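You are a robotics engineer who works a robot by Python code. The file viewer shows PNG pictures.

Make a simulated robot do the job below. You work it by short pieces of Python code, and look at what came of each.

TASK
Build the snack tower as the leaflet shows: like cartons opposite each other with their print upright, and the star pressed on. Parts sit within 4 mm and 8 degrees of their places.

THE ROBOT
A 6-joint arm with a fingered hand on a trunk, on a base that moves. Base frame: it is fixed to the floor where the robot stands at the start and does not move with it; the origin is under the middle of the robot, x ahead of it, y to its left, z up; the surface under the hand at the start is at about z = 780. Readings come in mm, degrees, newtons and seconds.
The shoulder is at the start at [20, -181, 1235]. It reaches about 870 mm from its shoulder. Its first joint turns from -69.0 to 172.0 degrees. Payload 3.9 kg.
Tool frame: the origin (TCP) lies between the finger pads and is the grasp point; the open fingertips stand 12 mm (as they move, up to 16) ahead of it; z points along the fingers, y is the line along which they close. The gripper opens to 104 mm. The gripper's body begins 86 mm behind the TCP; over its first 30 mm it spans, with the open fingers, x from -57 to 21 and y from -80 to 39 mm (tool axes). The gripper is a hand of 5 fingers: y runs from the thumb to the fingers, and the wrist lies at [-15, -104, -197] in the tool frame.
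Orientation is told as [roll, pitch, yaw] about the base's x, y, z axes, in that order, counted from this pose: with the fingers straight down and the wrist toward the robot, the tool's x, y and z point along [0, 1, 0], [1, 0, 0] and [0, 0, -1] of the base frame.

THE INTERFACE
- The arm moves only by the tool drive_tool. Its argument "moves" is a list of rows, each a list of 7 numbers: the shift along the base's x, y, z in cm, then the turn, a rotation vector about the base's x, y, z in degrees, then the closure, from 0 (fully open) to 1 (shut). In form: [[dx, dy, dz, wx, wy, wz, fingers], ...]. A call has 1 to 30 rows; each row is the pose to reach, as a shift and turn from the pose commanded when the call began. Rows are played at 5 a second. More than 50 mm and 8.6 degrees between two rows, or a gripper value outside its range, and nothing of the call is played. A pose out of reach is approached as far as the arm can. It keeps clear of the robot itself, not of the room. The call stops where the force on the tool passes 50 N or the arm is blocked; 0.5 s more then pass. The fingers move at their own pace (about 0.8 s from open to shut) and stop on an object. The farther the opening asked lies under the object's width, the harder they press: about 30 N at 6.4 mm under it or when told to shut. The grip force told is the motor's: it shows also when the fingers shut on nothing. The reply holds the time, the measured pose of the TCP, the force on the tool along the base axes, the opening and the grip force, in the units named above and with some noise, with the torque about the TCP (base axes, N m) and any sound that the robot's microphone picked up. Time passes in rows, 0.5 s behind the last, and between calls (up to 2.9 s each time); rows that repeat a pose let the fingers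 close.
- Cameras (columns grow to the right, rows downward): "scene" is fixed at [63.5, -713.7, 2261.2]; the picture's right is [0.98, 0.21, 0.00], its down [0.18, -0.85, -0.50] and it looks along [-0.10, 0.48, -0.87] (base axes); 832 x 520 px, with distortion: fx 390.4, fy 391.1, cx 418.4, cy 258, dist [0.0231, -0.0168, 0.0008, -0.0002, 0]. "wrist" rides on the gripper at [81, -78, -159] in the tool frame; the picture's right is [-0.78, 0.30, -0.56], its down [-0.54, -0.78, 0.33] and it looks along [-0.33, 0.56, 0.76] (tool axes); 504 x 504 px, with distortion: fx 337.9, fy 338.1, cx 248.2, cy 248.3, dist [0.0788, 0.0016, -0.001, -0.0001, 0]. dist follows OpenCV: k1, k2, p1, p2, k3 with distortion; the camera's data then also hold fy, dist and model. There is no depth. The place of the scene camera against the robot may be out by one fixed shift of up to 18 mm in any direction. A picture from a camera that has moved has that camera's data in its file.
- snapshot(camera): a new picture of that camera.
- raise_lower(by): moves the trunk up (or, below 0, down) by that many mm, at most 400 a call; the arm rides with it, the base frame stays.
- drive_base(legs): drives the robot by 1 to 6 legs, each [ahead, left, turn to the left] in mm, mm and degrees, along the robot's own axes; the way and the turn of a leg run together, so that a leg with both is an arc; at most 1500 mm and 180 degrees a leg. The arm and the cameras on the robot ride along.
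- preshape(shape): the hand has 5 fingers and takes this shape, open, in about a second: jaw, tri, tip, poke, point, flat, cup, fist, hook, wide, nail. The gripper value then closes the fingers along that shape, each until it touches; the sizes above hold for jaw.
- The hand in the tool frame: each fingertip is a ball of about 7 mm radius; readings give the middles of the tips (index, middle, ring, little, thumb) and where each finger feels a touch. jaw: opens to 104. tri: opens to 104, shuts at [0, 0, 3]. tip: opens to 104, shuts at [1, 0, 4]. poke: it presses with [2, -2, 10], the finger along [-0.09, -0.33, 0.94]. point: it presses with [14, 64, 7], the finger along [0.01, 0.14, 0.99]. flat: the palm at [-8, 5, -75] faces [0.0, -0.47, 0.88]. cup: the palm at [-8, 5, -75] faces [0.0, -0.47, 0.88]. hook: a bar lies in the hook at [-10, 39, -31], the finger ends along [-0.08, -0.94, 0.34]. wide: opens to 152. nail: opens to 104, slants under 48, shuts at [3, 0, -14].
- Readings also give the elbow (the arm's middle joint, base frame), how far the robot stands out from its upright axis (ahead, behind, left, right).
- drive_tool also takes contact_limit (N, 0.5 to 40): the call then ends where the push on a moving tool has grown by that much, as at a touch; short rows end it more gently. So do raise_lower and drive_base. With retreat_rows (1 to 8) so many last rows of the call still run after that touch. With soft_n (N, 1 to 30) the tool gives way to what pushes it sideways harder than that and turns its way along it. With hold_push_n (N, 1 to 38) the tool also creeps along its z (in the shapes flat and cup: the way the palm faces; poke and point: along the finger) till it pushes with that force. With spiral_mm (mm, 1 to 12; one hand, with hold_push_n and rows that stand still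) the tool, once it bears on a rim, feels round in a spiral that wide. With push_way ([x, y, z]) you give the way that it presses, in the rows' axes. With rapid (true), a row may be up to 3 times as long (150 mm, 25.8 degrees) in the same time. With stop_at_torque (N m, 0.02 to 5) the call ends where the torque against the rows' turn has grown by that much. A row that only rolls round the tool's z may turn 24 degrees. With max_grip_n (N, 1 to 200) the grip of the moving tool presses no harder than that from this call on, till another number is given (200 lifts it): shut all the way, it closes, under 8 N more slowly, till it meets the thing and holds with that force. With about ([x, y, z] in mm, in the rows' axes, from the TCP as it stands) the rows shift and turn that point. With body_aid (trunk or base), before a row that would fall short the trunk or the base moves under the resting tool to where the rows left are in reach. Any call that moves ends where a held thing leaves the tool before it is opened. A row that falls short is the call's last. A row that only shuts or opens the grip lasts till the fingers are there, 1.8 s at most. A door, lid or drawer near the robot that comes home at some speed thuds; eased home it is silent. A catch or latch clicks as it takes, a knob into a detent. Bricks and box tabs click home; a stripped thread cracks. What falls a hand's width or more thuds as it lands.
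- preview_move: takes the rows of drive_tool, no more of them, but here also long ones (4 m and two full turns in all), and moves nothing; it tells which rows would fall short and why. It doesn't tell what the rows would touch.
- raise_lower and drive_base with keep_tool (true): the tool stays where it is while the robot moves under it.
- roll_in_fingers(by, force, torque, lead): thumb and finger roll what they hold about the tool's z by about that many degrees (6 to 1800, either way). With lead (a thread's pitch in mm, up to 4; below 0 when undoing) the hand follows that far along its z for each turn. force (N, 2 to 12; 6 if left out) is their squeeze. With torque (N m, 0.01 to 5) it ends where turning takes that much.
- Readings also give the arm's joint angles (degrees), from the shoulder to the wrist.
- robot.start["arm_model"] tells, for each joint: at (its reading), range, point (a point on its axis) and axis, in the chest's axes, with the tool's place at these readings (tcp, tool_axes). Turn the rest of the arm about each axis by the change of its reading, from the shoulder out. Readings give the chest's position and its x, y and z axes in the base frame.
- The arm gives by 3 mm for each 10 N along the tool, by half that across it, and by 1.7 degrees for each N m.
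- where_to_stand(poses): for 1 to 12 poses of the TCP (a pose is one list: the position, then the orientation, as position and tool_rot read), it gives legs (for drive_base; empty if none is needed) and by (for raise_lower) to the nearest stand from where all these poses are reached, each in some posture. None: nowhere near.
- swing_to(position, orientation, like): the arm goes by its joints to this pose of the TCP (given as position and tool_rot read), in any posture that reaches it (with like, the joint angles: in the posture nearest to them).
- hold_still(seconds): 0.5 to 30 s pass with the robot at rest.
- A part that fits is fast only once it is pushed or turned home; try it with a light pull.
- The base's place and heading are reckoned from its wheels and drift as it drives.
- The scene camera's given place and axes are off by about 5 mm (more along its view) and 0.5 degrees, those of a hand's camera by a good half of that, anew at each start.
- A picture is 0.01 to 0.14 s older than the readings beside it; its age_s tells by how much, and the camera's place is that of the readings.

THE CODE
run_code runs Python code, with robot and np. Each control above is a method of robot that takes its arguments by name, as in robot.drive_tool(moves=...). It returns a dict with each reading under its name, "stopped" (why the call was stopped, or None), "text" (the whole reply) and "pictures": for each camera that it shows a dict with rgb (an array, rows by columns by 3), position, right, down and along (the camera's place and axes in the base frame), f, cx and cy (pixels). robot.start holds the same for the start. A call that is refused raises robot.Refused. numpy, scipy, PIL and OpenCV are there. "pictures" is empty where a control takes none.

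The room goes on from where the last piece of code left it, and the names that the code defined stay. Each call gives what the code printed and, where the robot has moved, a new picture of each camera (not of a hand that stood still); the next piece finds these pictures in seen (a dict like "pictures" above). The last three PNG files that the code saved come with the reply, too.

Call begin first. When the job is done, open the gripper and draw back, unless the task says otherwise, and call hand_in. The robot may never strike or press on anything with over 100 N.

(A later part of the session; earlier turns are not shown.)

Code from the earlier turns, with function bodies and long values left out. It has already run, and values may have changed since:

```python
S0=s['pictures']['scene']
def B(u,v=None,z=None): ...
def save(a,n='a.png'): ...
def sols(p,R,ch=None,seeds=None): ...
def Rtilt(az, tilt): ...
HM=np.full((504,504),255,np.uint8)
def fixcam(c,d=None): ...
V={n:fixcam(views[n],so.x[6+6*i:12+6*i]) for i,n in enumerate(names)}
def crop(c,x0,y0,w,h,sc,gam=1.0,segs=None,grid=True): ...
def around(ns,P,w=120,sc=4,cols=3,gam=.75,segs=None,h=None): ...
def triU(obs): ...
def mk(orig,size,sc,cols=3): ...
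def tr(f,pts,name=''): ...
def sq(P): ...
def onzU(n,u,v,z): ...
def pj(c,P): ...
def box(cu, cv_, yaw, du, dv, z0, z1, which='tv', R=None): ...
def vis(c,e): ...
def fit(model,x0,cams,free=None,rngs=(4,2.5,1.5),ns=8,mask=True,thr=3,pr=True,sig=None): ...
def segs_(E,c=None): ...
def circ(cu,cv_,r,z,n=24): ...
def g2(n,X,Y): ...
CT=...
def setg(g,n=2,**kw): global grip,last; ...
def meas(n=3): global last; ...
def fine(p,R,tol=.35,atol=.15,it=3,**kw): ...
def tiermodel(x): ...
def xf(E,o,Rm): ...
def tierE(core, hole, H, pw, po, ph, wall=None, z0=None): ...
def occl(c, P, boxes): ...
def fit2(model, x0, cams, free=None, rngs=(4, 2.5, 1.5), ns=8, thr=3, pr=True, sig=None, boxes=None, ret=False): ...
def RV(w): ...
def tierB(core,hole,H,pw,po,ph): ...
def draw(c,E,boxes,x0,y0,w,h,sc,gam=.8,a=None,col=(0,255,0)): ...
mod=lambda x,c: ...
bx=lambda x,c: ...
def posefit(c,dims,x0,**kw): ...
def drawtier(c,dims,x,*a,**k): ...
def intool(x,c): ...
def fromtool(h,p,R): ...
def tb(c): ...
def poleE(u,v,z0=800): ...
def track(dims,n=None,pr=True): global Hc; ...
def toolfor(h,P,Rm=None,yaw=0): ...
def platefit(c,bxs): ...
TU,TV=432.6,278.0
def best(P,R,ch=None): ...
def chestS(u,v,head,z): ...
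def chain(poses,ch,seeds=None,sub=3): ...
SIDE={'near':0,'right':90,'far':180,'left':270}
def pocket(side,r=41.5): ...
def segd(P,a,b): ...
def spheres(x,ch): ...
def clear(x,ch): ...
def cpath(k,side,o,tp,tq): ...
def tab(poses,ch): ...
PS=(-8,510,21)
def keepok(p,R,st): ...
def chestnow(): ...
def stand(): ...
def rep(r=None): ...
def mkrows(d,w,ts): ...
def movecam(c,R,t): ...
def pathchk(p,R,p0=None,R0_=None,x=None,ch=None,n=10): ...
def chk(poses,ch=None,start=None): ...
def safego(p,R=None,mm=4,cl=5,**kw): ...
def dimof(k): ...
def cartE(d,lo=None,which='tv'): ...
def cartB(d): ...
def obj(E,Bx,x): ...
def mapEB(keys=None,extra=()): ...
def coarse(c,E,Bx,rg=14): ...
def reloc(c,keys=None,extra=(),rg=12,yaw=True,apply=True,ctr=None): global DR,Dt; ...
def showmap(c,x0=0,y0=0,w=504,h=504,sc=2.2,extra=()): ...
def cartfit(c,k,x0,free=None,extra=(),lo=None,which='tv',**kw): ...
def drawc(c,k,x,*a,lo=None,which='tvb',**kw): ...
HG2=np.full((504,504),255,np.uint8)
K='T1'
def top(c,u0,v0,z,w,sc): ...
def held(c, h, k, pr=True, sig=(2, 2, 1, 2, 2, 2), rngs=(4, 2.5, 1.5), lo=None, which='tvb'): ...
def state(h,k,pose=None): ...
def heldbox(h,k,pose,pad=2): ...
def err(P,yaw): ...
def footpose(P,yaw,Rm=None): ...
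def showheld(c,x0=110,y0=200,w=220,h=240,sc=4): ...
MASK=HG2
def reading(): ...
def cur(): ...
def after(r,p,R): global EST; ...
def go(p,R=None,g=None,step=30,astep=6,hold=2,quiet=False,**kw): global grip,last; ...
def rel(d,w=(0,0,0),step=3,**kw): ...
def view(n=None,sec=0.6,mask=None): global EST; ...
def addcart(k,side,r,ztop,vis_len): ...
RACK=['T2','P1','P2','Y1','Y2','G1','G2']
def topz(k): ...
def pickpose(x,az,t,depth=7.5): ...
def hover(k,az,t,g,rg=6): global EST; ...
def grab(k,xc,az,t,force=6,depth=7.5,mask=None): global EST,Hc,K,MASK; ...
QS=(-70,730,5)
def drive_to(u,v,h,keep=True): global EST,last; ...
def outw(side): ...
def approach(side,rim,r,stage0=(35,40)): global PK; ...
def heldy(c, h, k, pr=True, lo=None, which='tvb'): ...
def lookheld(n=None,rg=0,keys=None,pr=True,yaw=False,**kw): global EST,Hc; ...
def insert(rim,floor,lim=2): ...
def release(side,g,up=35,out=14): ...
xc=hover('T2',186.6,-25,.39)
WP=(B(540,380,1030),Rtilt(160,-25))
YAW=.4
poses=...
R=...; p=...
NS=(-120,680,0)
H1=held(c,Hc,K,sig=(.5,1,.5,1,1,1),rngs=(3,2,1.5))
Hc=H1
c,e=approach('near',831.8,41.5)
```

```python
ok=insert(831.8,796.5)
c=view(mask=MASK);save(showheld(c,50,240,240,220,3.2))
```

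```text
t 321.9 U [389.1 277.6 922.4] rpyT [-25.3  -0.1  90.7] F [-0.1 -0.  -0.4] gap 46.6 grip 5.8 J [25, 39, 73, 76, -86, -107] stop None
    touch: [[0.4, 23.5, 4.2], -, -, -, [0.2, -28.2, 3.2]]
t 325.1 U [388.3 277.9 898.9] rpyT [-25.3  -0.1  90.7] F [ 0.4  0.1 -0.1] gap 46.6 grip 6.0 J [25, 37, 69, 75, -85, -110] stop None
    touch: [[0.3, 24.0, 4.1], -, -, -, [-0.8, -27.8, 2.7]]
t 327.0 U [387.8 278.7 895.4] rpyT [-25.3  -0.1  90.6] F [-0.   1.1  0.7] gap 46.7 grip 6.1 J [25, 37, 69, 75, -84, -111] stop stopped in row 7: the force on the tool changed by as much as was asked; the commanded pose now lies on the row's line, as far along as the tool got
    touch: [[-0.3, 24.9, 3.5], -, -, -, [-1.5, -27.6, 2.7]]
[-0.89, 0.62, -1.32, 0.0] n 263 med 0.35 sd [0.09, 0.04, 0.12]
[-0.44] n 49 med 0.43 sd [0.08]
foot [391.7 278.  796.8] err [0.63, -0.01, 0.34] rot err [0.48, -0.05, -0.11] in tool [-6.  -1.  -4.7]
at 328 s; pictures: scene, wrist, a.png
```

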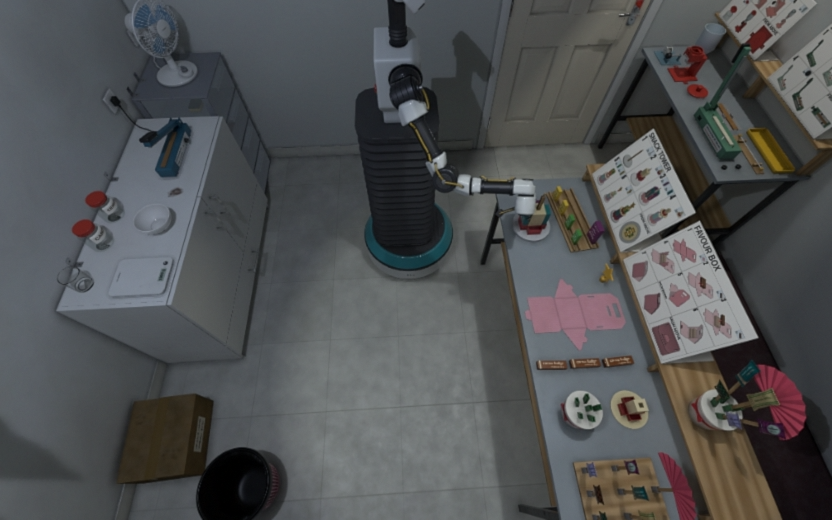

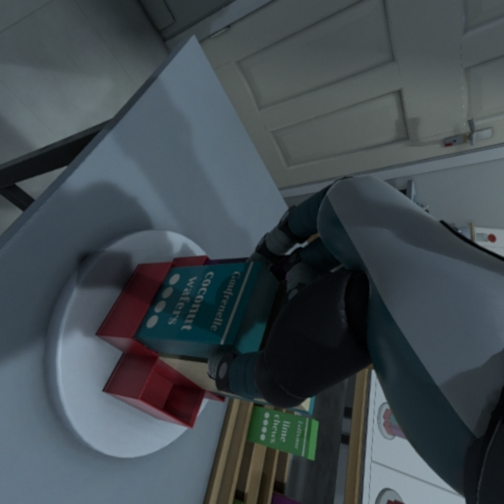

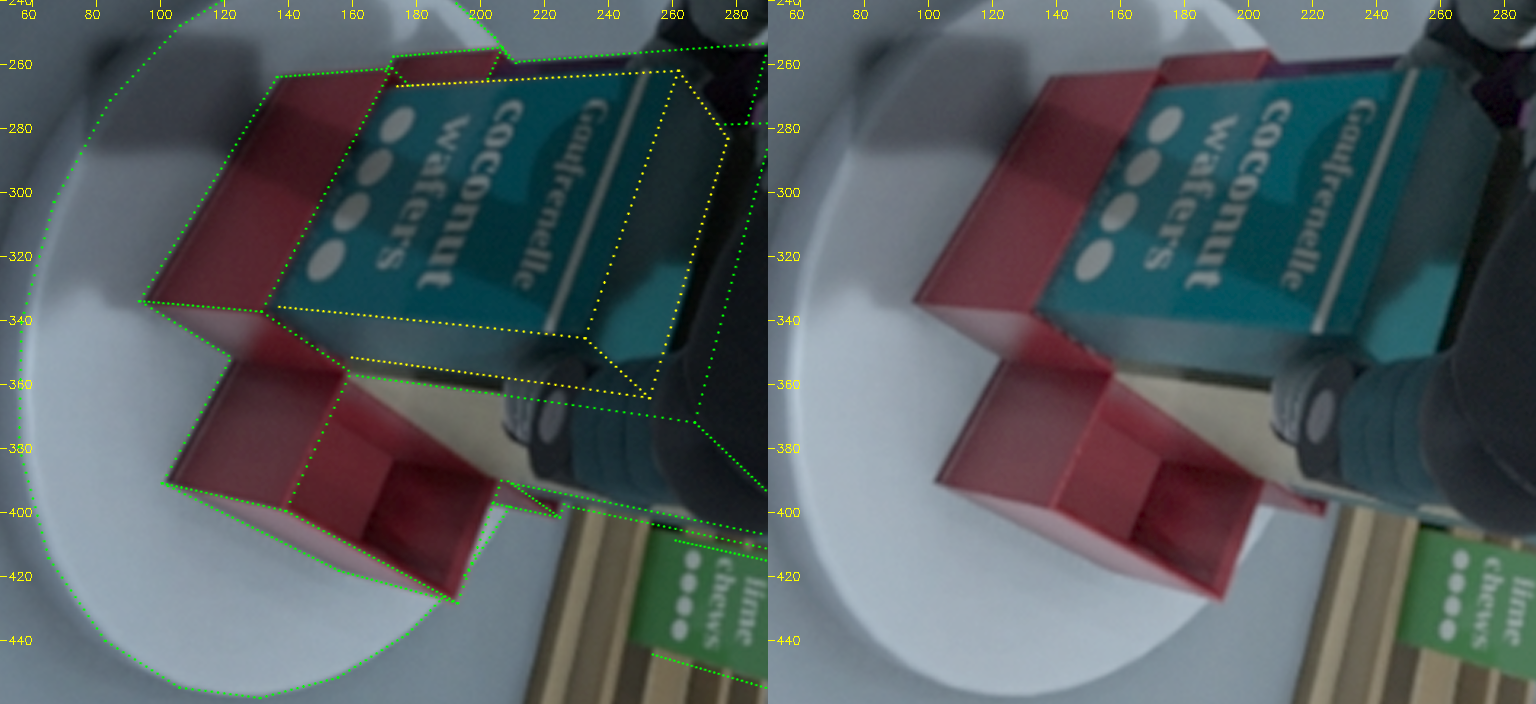

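```python
release('near',.37)
addcart('T2','near',41.5,904.3,68);TOWER=['big','plate','T1','P1','T2']
safego(B(350,278,1010),Rtilt(180,-25),step=20,quiet=True)
safego(B(370,380,1050),Rtilt(180,-25),quiet=True)
safego(B(500,390,1040),Rtilt(140,-15),quiet=True)
safego(B(530,300,1050),Rtilt(100,0),quiet=True)
drive_to(*PS)
c=view('w');reloc(c,RACK+TOWER,rg=14);save(showmap(c),'b.png')
p,R=pickpose([*CT['P2'],895.5],6.6,10)
chk([(B(640,220,1020),Rtilt(40,10)),(p+[0,0,90],R),(p,R)])
```

```text
t 330.1 U [390.1 276.  896.6] rpyT [-25.3  -0.1  90.7] F [0.1 0.1 0.2] gap 65.7 grip 0.1 J [26, 37, 69, 75, -84, -111] stop None
keep margin 19 [ 67.4 242.8 267.3] [ -4.3  58.5 125.3  37.  -75.7  41.6]
t 345.3 U [ 525.9  290.5 1049.4] rpyT [-0.1  0.2  9.7] F [-0.3  0.5  1.2] gap 65.7 grip 0.0 J [0, 52, 125, 35, -82, 37] stop None
stand [-14.  502.7  19.8]
[0.39, -2.1, -1.14, 0.1] n 399 med 0.35 sd [0.07, 0.05, 0.21, 0.03]
  -> [ 640.  220. 1020.] margin 22 clear [67.0, 151.0, 245.0] [25, 29, 89, -2, -90, 66]
  -> [679.6 186.9 977.9] margin 25 clear [55.0, 118.0, 222.0] [42, 21, 53, -21, -88, 93]
  -> [679.6 186.9 887.9] margin 29 clear [32.0, 69.0, 132.0] [43, 19, 34, -25, -72, 101]
at 346 s; pictures: scene, wrist, b.png
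```

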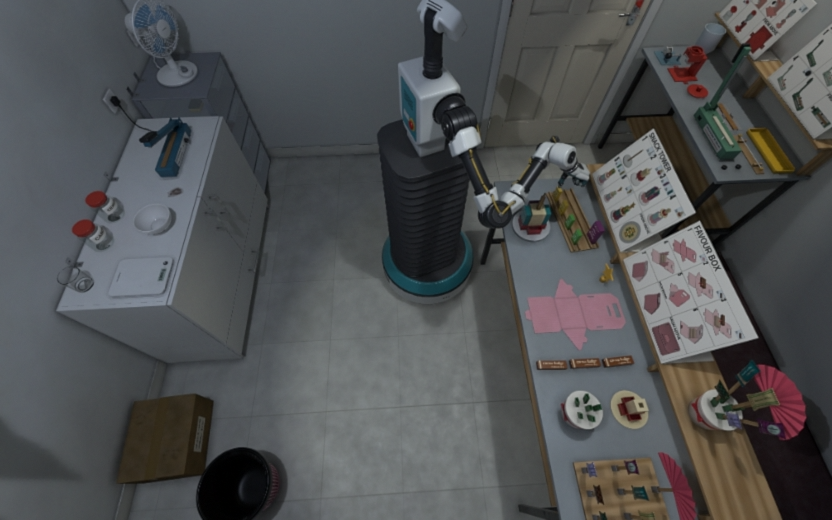

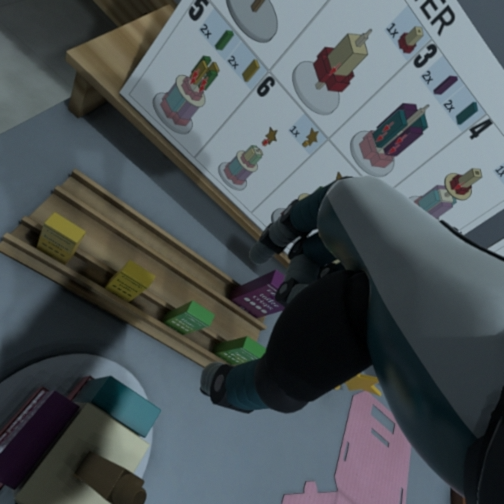

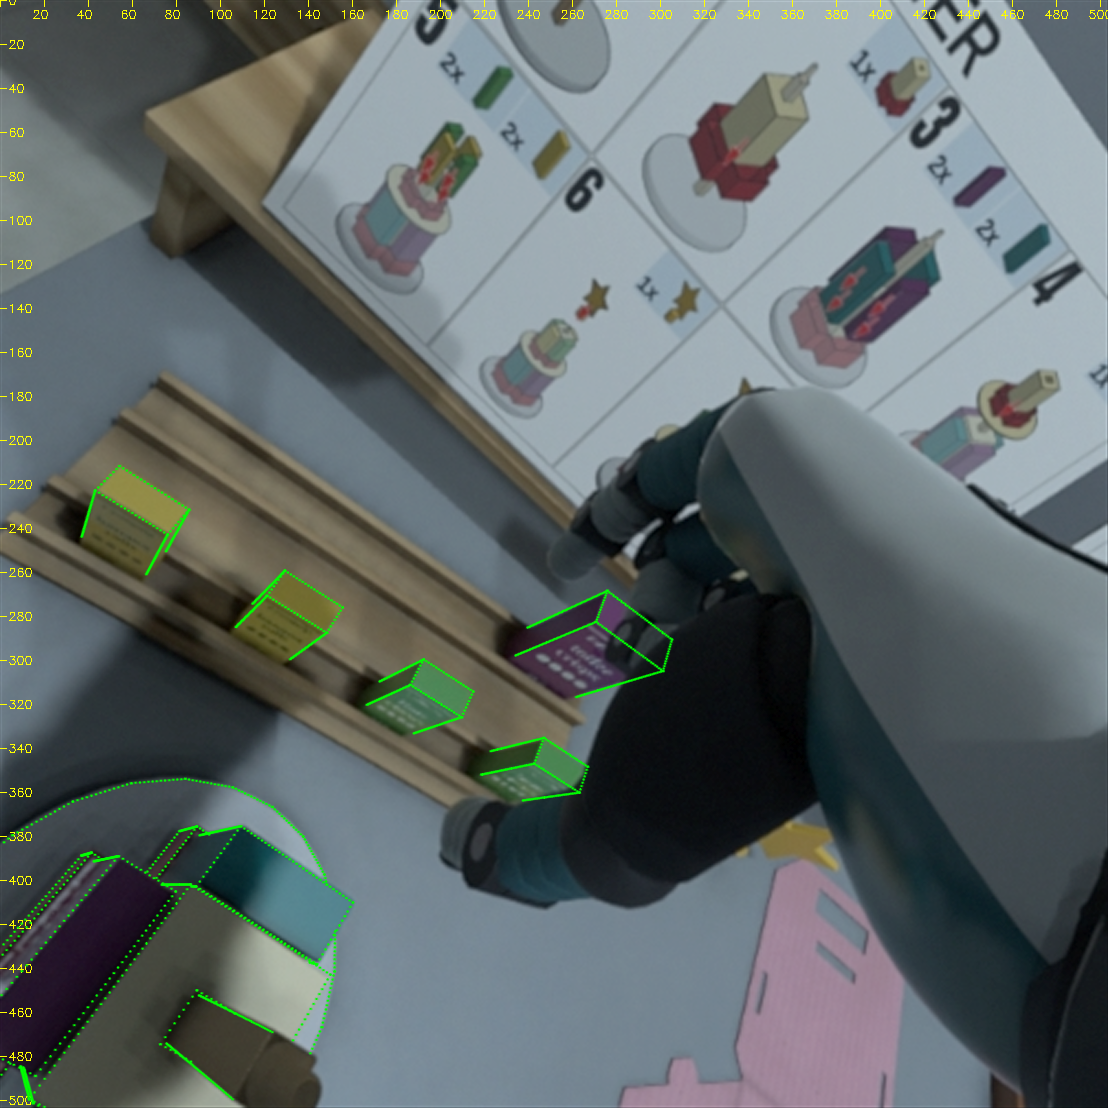

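```python
safego(B(640,220,1020),Rtilt(40,10),g=.37,quiet=True)
safego(p+[0,0,90],R,quiet=True)
xc=hover('P2',6.6,10,.37)
```

```text
t 351.8 U [679.5 189.5 933.2] rpyT [  9.7   0.2 -83.2] F [ 0.  -0.2 -0.6] gap 65.7 grip 0.0 J [41, 20, 48, -22, -82, 96] stop None
[-1.48, -0.03, 0.0, 0.0] n 67 med 0.29 sd [0.09, 0.11, 0.28]
[680.45, 186.38, 895.5, 0.0, 0.0, 6.11] n 74 med 0.18 sd [0.06, 0.08, 0.19]
at 352 s; pictures: scene, wrist, a.png
```

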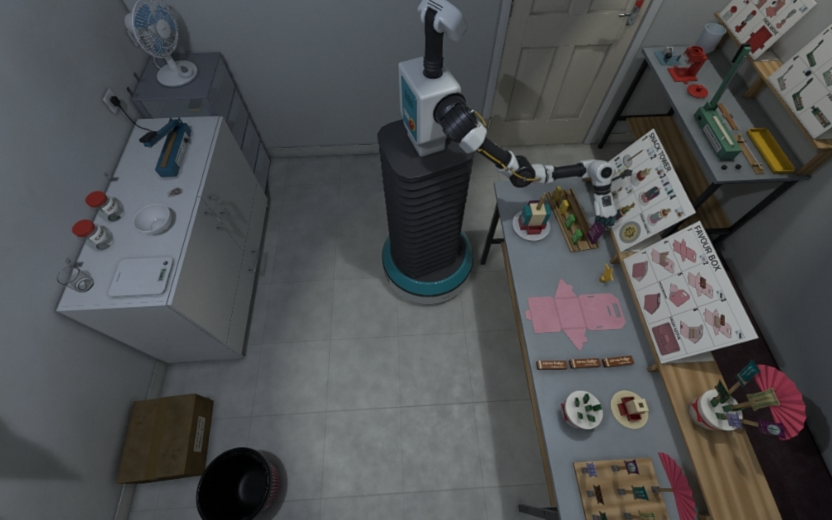

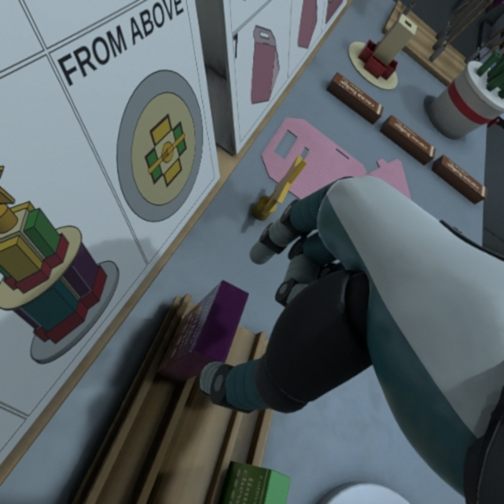

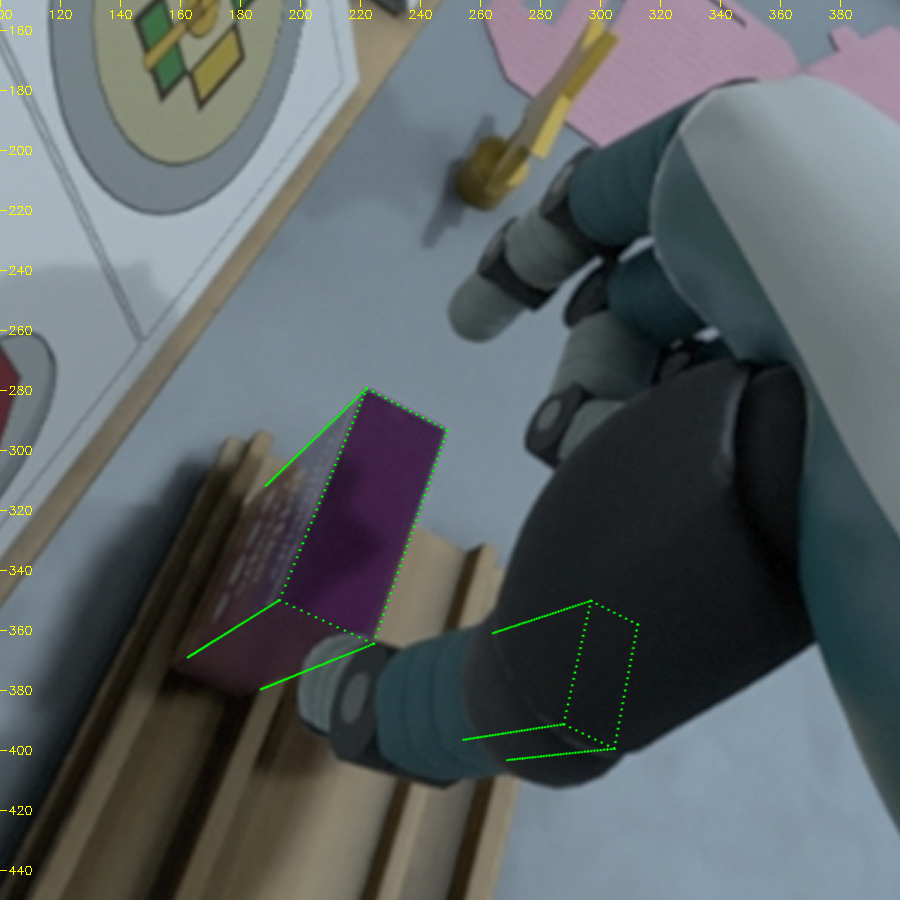

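```python
c=grab('P2',xc,6.3,10,mask=HG2)
p,R=cur();safego(p+[0,0,100],R,step=20,quiet=True)
safego(B(560,210,1015),Rtilt(60,10),quiet=True)
drive_to(-50,590,3)
YAW=90.4
safego(B(470,160,1000),Rtilt(90,10),quiet=True)
c=lookheld('w',rg=12,yaw=True);H1=held(c,Hc,K,sig=(.5,1,.5,1,1,1),rngs=(3,2,1.5));print(Hc[0],H1[0])
save(showheld(c,50,200,240,240,3.2))
```

```text
[0.48, -0.09, 0.27, 0.0] n 56 med 0.2 sd [0.1, 0.08, 0.26]
[680.3, 186.31, 895.5, 0.0, 0.0, 6.18] n 51 med 0.12 sd [0.05, 0.08, 0.14]
residual [-1.5 -0.3  0.5]
t 359.0 U [679.7 187.5 887. ] rpyT [ 10.4   0.2 -83.3] F [-0.2 -0.1  0. ] gap 46.5 grip 6.7 J [41, 19, 39, -24, -74, 100] stop None
    touch: [[0.0, 25.0, 4.3], -, -, -, [-0.7, -26.9, 3.6]]
[0.12, 0.46, -2.42, 0.12, -0.51, -1.05] n 106 med 0.24 sd [0.1, 0.23, 0.39, 0.1, 0.07, 0.17]
in tool [ 1.6  0.3 -4.9]
keep margin 34 [ 80.  207.1 250. ] [ 31.7  23.   82.3  11.1 -77.9  31.9]
t 369.3 U [ 560.9  213.  1012.9] rpyT [ 10.4  -0.1 -29.6] F [-0.1  0.  -0.8] gap 46.1 grip 5.7 J [31, 24, 84, 12, -78, 32] stop None
    touch: [[0.1, 25.1, 4.4], -, -, -, [0.7, -26.3, 3.0]]
stand [-48.7 591.6   3.6]
[-0.28, 2.88, 1.17, -0.23] n 230 med 0.25 sd [0.06, 0.04, 0.28, 0.08]
[0.18] n 92 med 0.47 sd [0.06]
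[0.15, -0.7, -0.31, 0.01, -0.05, 0.78] n 112 med 0.13 sd [0.18, 0.1, 0.33, 0.06, 0.08, 0.13]
[ 1.6  0.4 -4.9] [ 0.9  0.6 -4.7]
at 372 s; pictures: scene, wrist, a.png
```

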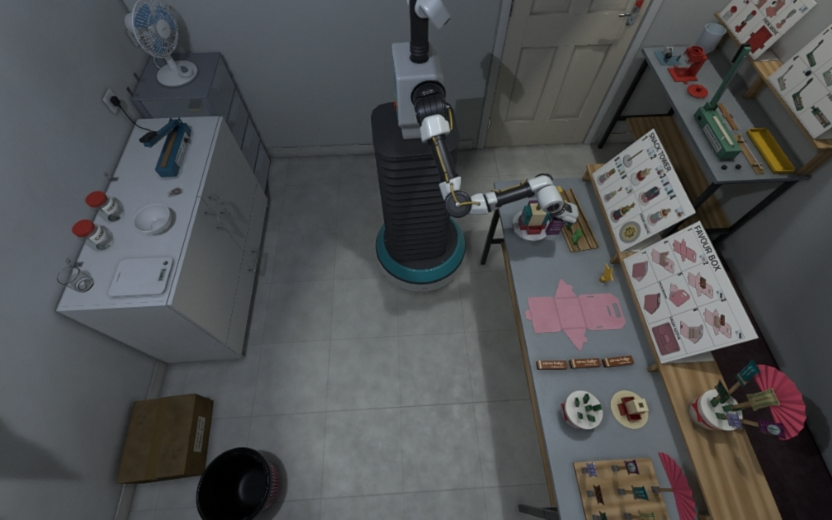

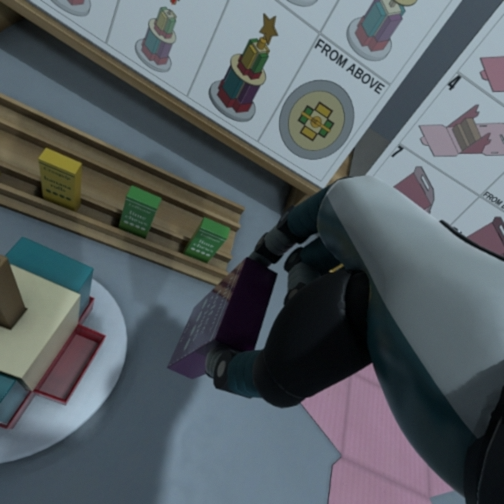

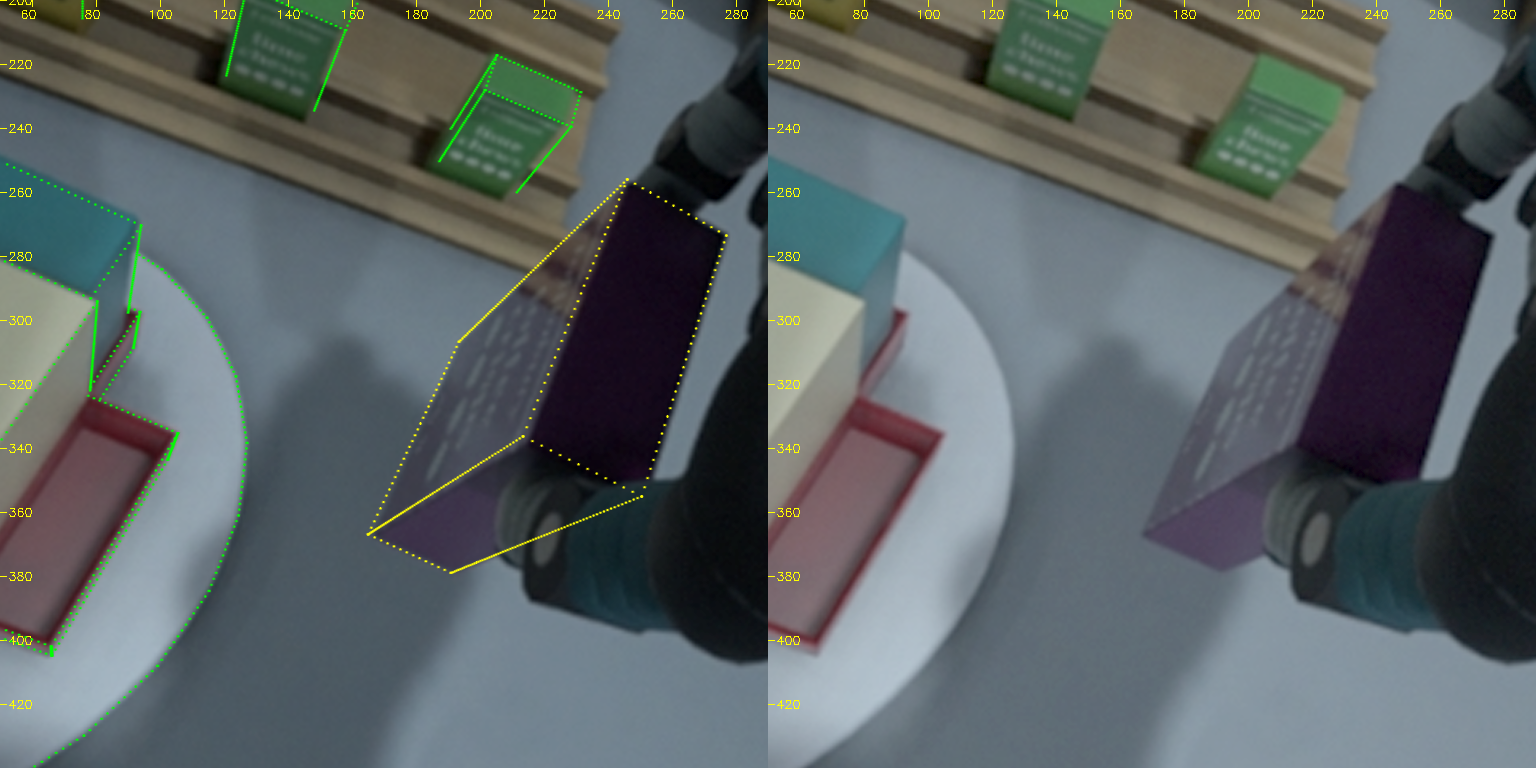

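```python
Hc=H1
c,e=approach('right',831.8,41.5)
save(showheld(c,120,220,190,200,4),'b.png')
if np.abs(e[:2]).max()<1:
    ok=insert(831.8,796.5)
    c=view(mask=MASK);save(showheld(c,120,220,190,200,4))
```

```text
[2.25, -0.51, -0.22, 0.08] n 299 med 0.24 sd [0.04, 0.04, 0.15, 0.06]
[-0.03] n 87 med 0.18 sd [0.05]
foot [432.4 202.5 870.8] err [-0.18, -33.97, 39.02] rot err [0.33, -0.14, -0.27] in tool [ 0.9  0.6 -4.7]
[-0.9, -1.85, 0.34, 0.08] n 316 med 0.31 sd [0.04, 0.04, 0.14, 0.08]
[0.33] n 63 med 0.45 sd [0.08]
foot [434.1 230.3 841.4] err [1.47, -6.16, 9.58] rot err [-0.17, -0.02, -0.22] in tool [ 0.9  0.9 -4.7]
[0.44, 0.52, 0.21, -0.04] n 302 med 0.28 sd [0.04, 0.04, 0.13, 0.07]
[-0.08] n 55 med 0.81 sd [0.1]
foot [431.8 236.9 835.7] err [-0.79, 0.44, 3.89] rot err [-0.04, -0.13, 0.26] in tool [ 0.9  0.8 -4.7]
t 383.3 U [431.9 235.2 926.9] rpyT [9.5 0.  1.1] F [ 0.1  0.1 -0.6] gap 47.1 grip 6.1 J [0, 40, 105, 41, -64, 15] stop None
    touch: [[-0.2, 25.3, 4.5], -, -, -, [0.7, -27.1, 3.1]]
t 386.5 U [431.9 236.5 902.4] rpyT [9.5 0.  1.1] F [-0.2 -0.3 -0.2] gap 46.4 grip 6.4 J [0, 37, 102, 39, -62, 12] stop None
    touch: [[0.4, 24.6, 4.4], -, -, -, [0.2, -26.0, 2.4]]
t 388.8 U [432.2 237.  896. ] rpyT [9.5 0.  1.1] F [ 0.4  0.2 -0.1] gap 46.4 grip 5.6 J [0, 37, 101, 39, -61, 12] stop stopped in row 9: the force on the tool changed by as much as was asked; the commanded pose now lies on the row's line, as far along as the tool got
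    touch: [[-0.6, 25.0, 4.0], -, -, -, [-0.9, -26.4, 3.4]]
[-0.53, -0.11, 0.67, 0.0] n 294 med 0.35 sd [0.03, 0.03, 0.1]
[0.18] n 24 med 0.23 sd [0.08]
foot [433.4 236.2 794.8] err [0.82, -0.29, -1.73] rot err [-0.04, -0.02, 0.24] in tool [ 0.9  1.  -4.7]
at 390 s; pictures: scene, wrist, b.png, a.png
```

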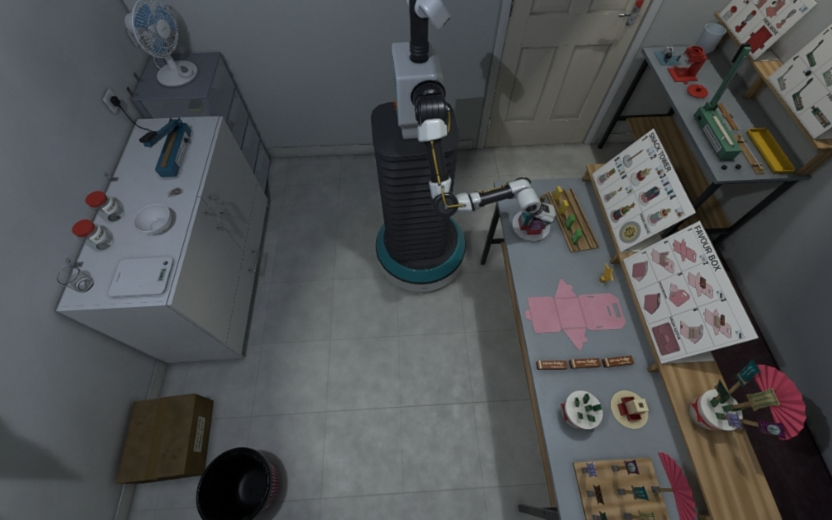

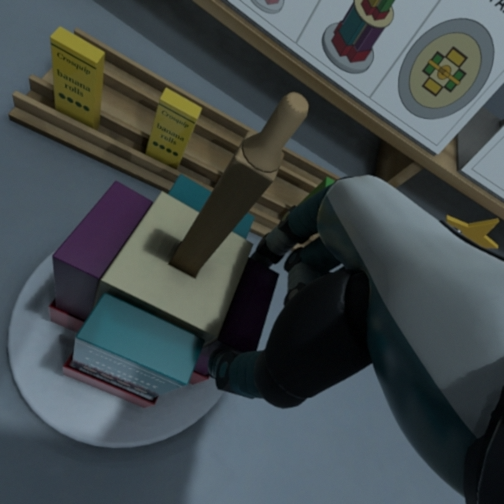

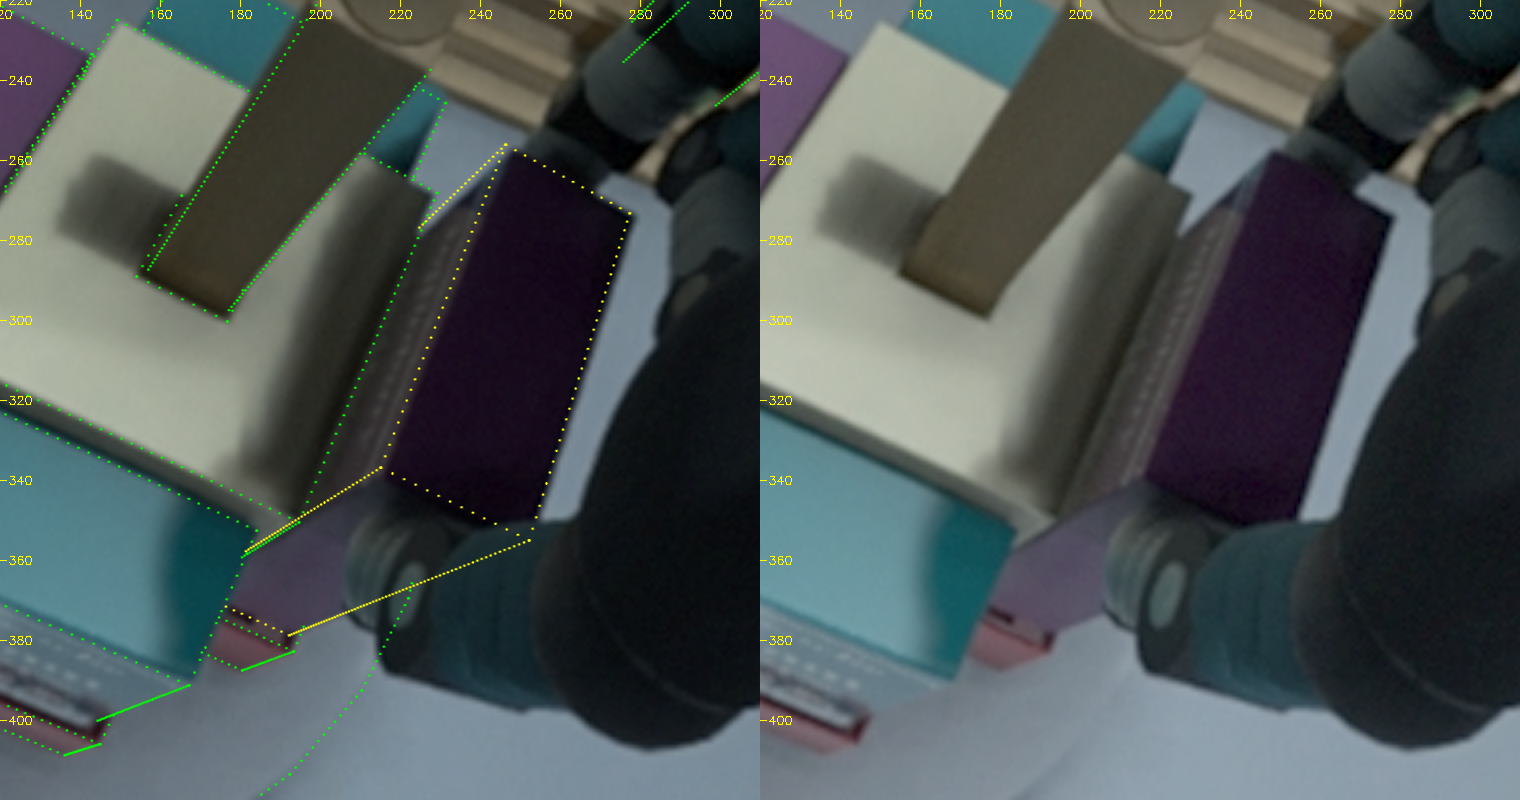

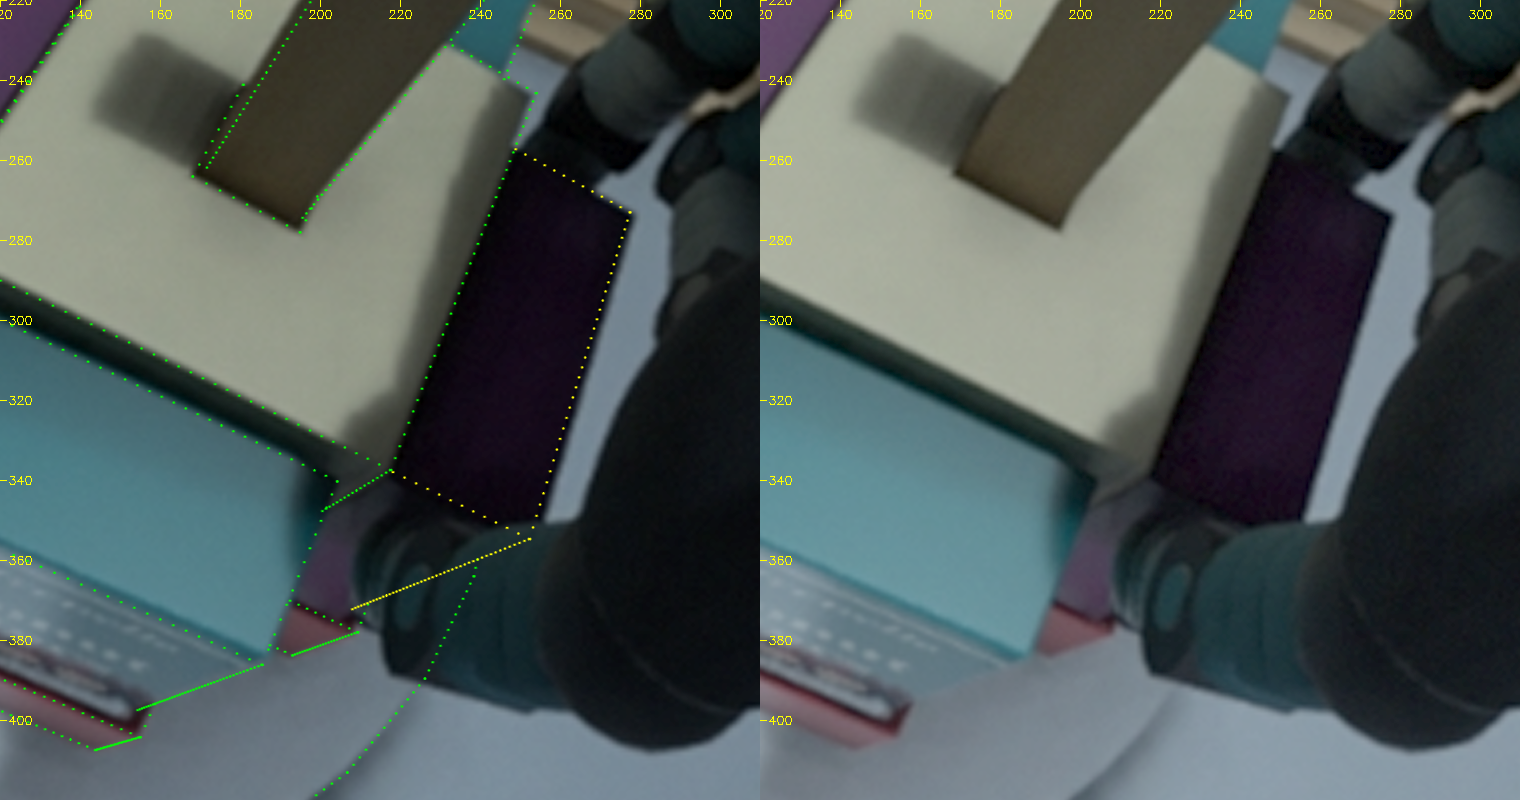

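```python
release('right',.37,out=8)
addcart('P2','right',41.5,904,68);TOWER=['big','plate','T1','P1','T2','P2']
vs=[]
for P,R in ((B(432,200,1000),Rtilt(90,10)),(B(400,190,1040),Rtilt(120,10)),(B(420,250,1070),Rtilt(80,10))):
    safego(P,R,quiet=True);c=view();reloc(c,['big','plate','pole'],rg=0,yaw=False,ctr=[TU,TV,850]);vs.append(c)
for k,side in (('T1','far'),('T2','near'),('P1','left'),('P2','right')):
    print(k,pocket(side),end=' ');cartfit(vs,k,[*pocket(side),904,0,0,.4+SIDE[side]%180],free=[0,1,2,5],lo=68)
save(np.hstack([c['rgb'] for c in vs]))
```

```text
t 391.9 U [432.7 237.1 894.9] rpyT [9.5 0.  1.1] F [ 0.2 -0.3  0.3] gap 67.3 grip 0.1 J [0, 36, 101, 39, -61, 12] stop None
[-0.58, -0.01, -0.82, 0.0] n 237 med 0.23 sd [0.05, 0.04, 0.23]
[0.58, 0.32, 1.4, 0.0] n 295 med 0.21 sd [0.08, 0.06, 0.24]
[0.36, -0.35, -1.12, 0.0] n 269 med 0.23 sd [0.05, 0.05, 0.29]
T1 [474.1 278. ] [474.17, 278.84, 906.24, 0.0, 0.0, 0.41] n 107 med 0.18 sd [0.25, 0.06, 0.51, 0.35]
T2 [391.1 278. ] [391.26, 277.7, 905.02, 0.0, 0.0, 0.04] n 226 med 0.3 sd [0.06, 0.06, 0.27, 0.13]
P1 [432.6 319.5] [432.88, 319.85, 904.13, 0.0, 0.0, 89.94] n 185 med 0.28 sd [0.09, 0.1, 0.31, 0.21]
P2 [432.6 236.5] [432.99, 236.67, 904.12, 0.0, 0.0, 91.43] n 213 med 0.27 sd [0.1, 0.06, 0.29, 0.2]
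at 402 s; pictures: scene, wrist, a.png
```

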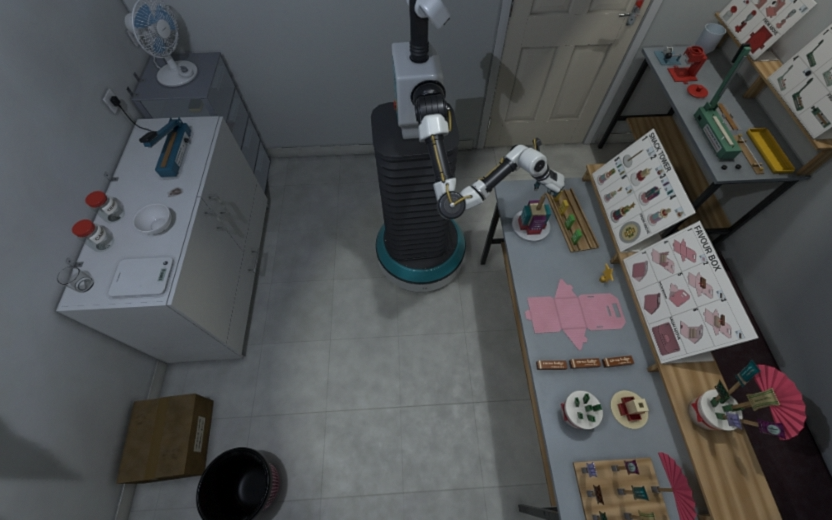

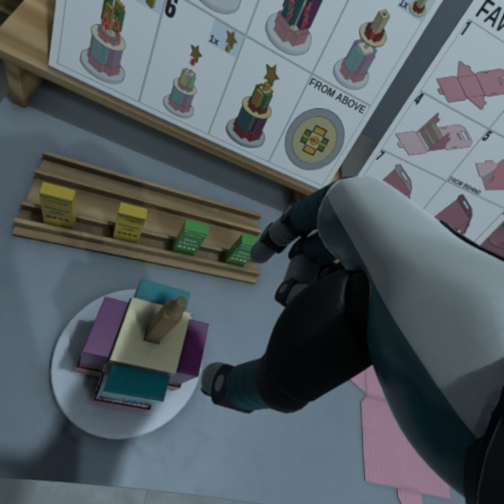

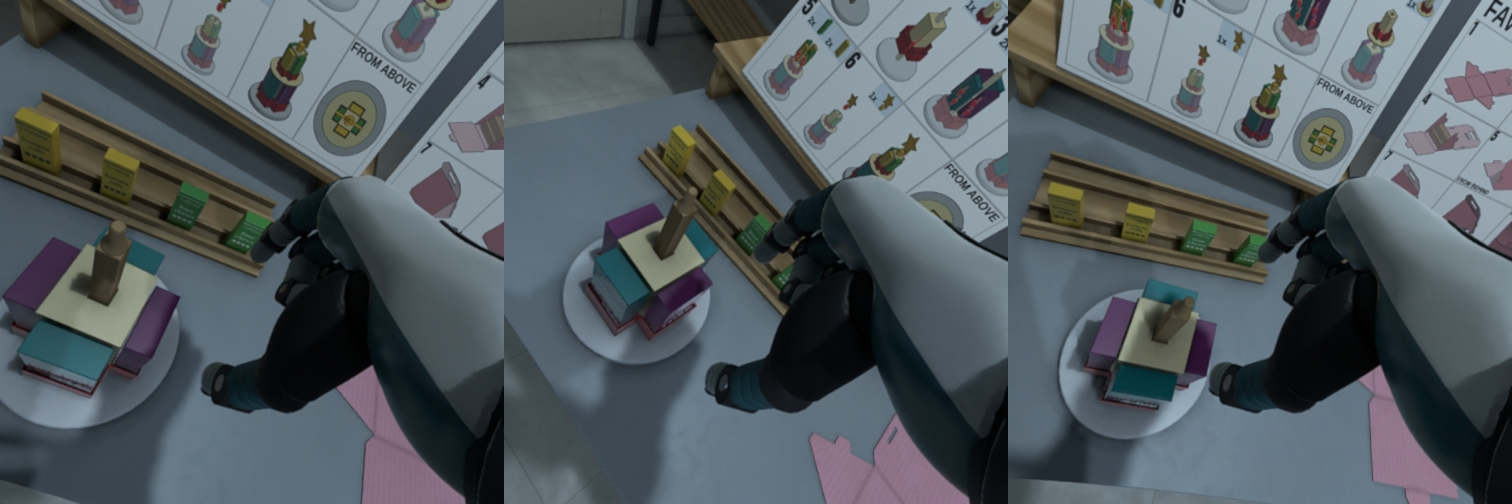

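```python
safego(B(450,220,1100),Rtilt(90,10),g=0)
last=robot.preshape(shape='tri');grip=0
drive_to(-45,-250,3.6,keep=False)
drive_to(-20,-280,12,keep=False)
c=view('z0',mask=HM)
```

```text
t 403.5 U [ 448.8  222.  1100.9] rpyT [10.2  0.3 -0.3] F [-0.1 -0.1  0.1] gap 96.7 grip 0.0 J [13, 58, 114, 57, -78, 29] stop None
t 411.4 U [ 457.6 -615.2 1100.9] rpyT [10.3  0.3  0.1] F [ 0.1 -0.9  0.3] gap 98.3 grip 0.1 J [13, 58, 114, 57, -78, 29] stop None
stand [ -44.3 -253.9    4. ]
t 413.1 U [ 527.9 -568.7 1100. ] rpyT [10.2  0.4  8. ] F [0.2 0.8 0.2] gap 98.3 grip 0.0 J [13, 58, 114, 57, -78, 29] stop None
stand [ -23.7 -275.3   11.9]
at 414 s; pictures: scene, wrist
```

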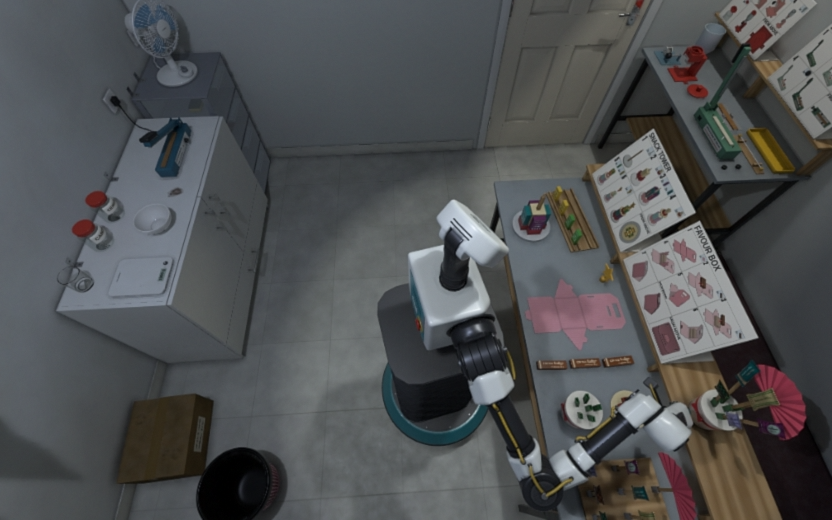

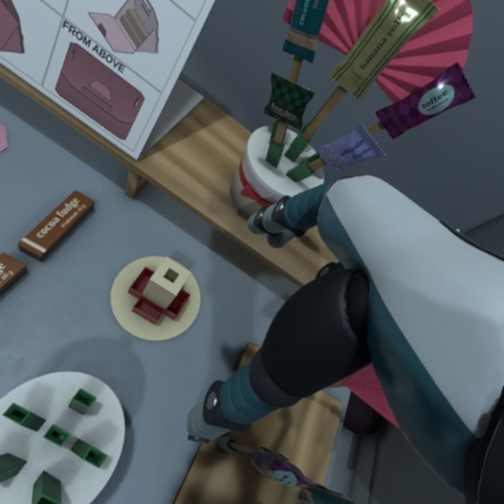

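```python
POLETOP=1017
safego(B(560,-520,1080),Rtilt(40,5),quiet=True);c=view('z1',mask=HM)
safego(B(560,-600,1090),Rtilt(130,5),quiet=True);c=view('z2',mask=HM)
save(np.hstack([V[n]['rgb'] for n in ('z0','z1','z2')]))
print(onzU('z0',155,298,783))
```

```text
[ 618.3 -516.1  783. ]
at 421 s; pictures: scene, wrist, a.png
```

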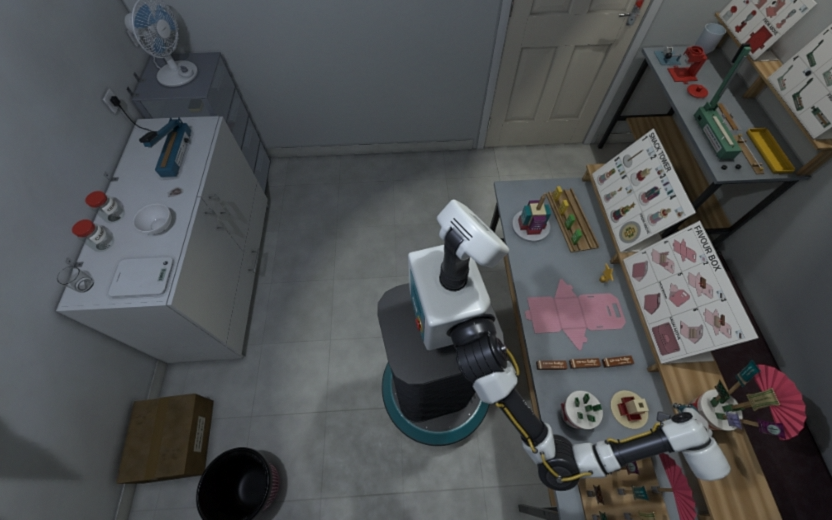

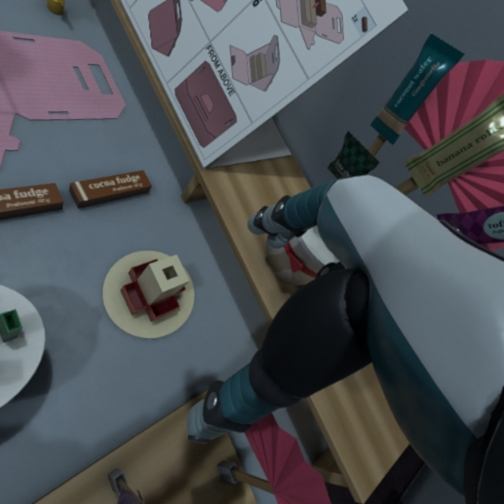

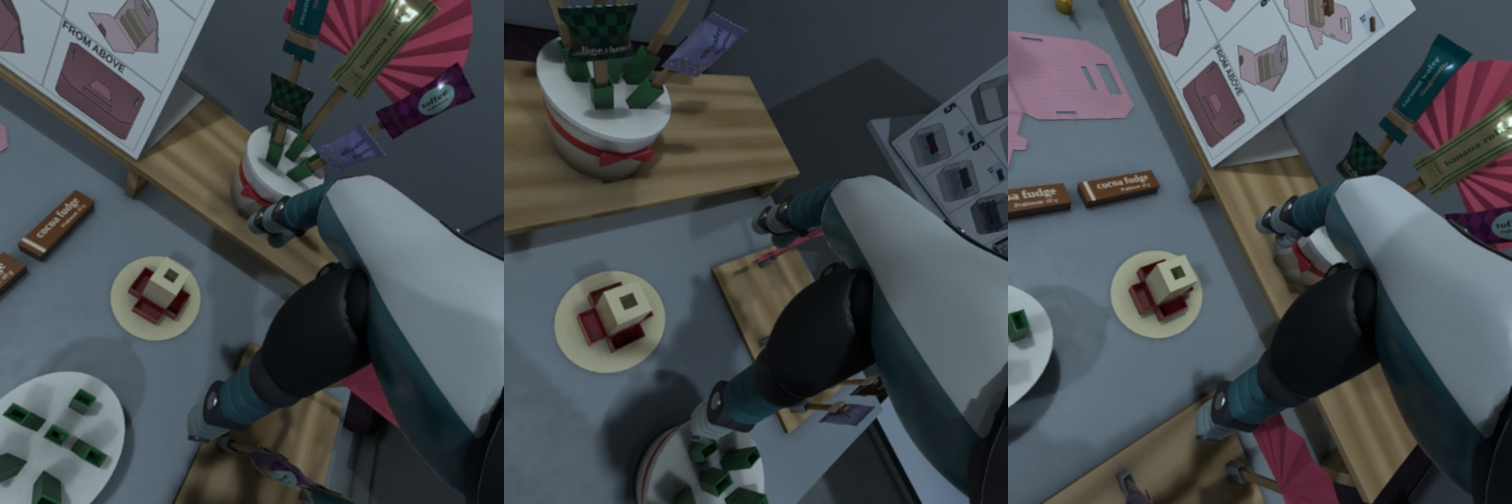

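```python
print('hole',triU([('z0',172,275),('z1',628-504,302),('z2',1178-1008,273)]))
print('socket top',triU([('z0',85,398),('z2',1019-1008,323)]))
print('lime chew',triU([('z0',289,100),('z1',598-504,32),('z2',1362-1008,158)]))
print('lilac',triU([('z0',352,148),('z1',704-504,45)]))
print('fan holder',triU([('z1',768-504,260),('z2',1236-1008,472)]))
print('fan tip',triU([('z2',1255-1008,430),(S0,659,452.5)]))
print('toffee pick',triU([('z0',278,469),(S0,632,467)]))
save(around(['z0','z1','z2'],[618,-516,820],125,4))
```

```text
hole (array([ 624.9, -518.2,  863.8]), [[-0.8, 0.7], [0.4, -1.0], [0.2, -0.3]])
socket top (array([ 463.9, -522. ,  902.6]), [[-0.4, 0.9], [1.1, -0.6]])
lime chew (array([ 764.6, -514.6, 1068.5]), [[-2.1, -1.4], [1.9, -2.2], [-0.5, 1.9]])
lilac (array([ 768.2, -599.3, 1065.7]), [[-1.3, 0.9], [0.6, -1.9]])
fan holder (array([ 616.1, -763.4,  806.8]), [[-0.1, 0.8], [1.1, -0.2]])
fan tip (array([ 551.1, -666.8, 1038.7]), [[-3.4, 0.9], [0.9, 0.2]])
toffee pick (array([ 493.4, -694.4,  962.1]), [[5.6, -3.8], [-2.1, -1.0]])
at 421 s; pictures: a.png
```

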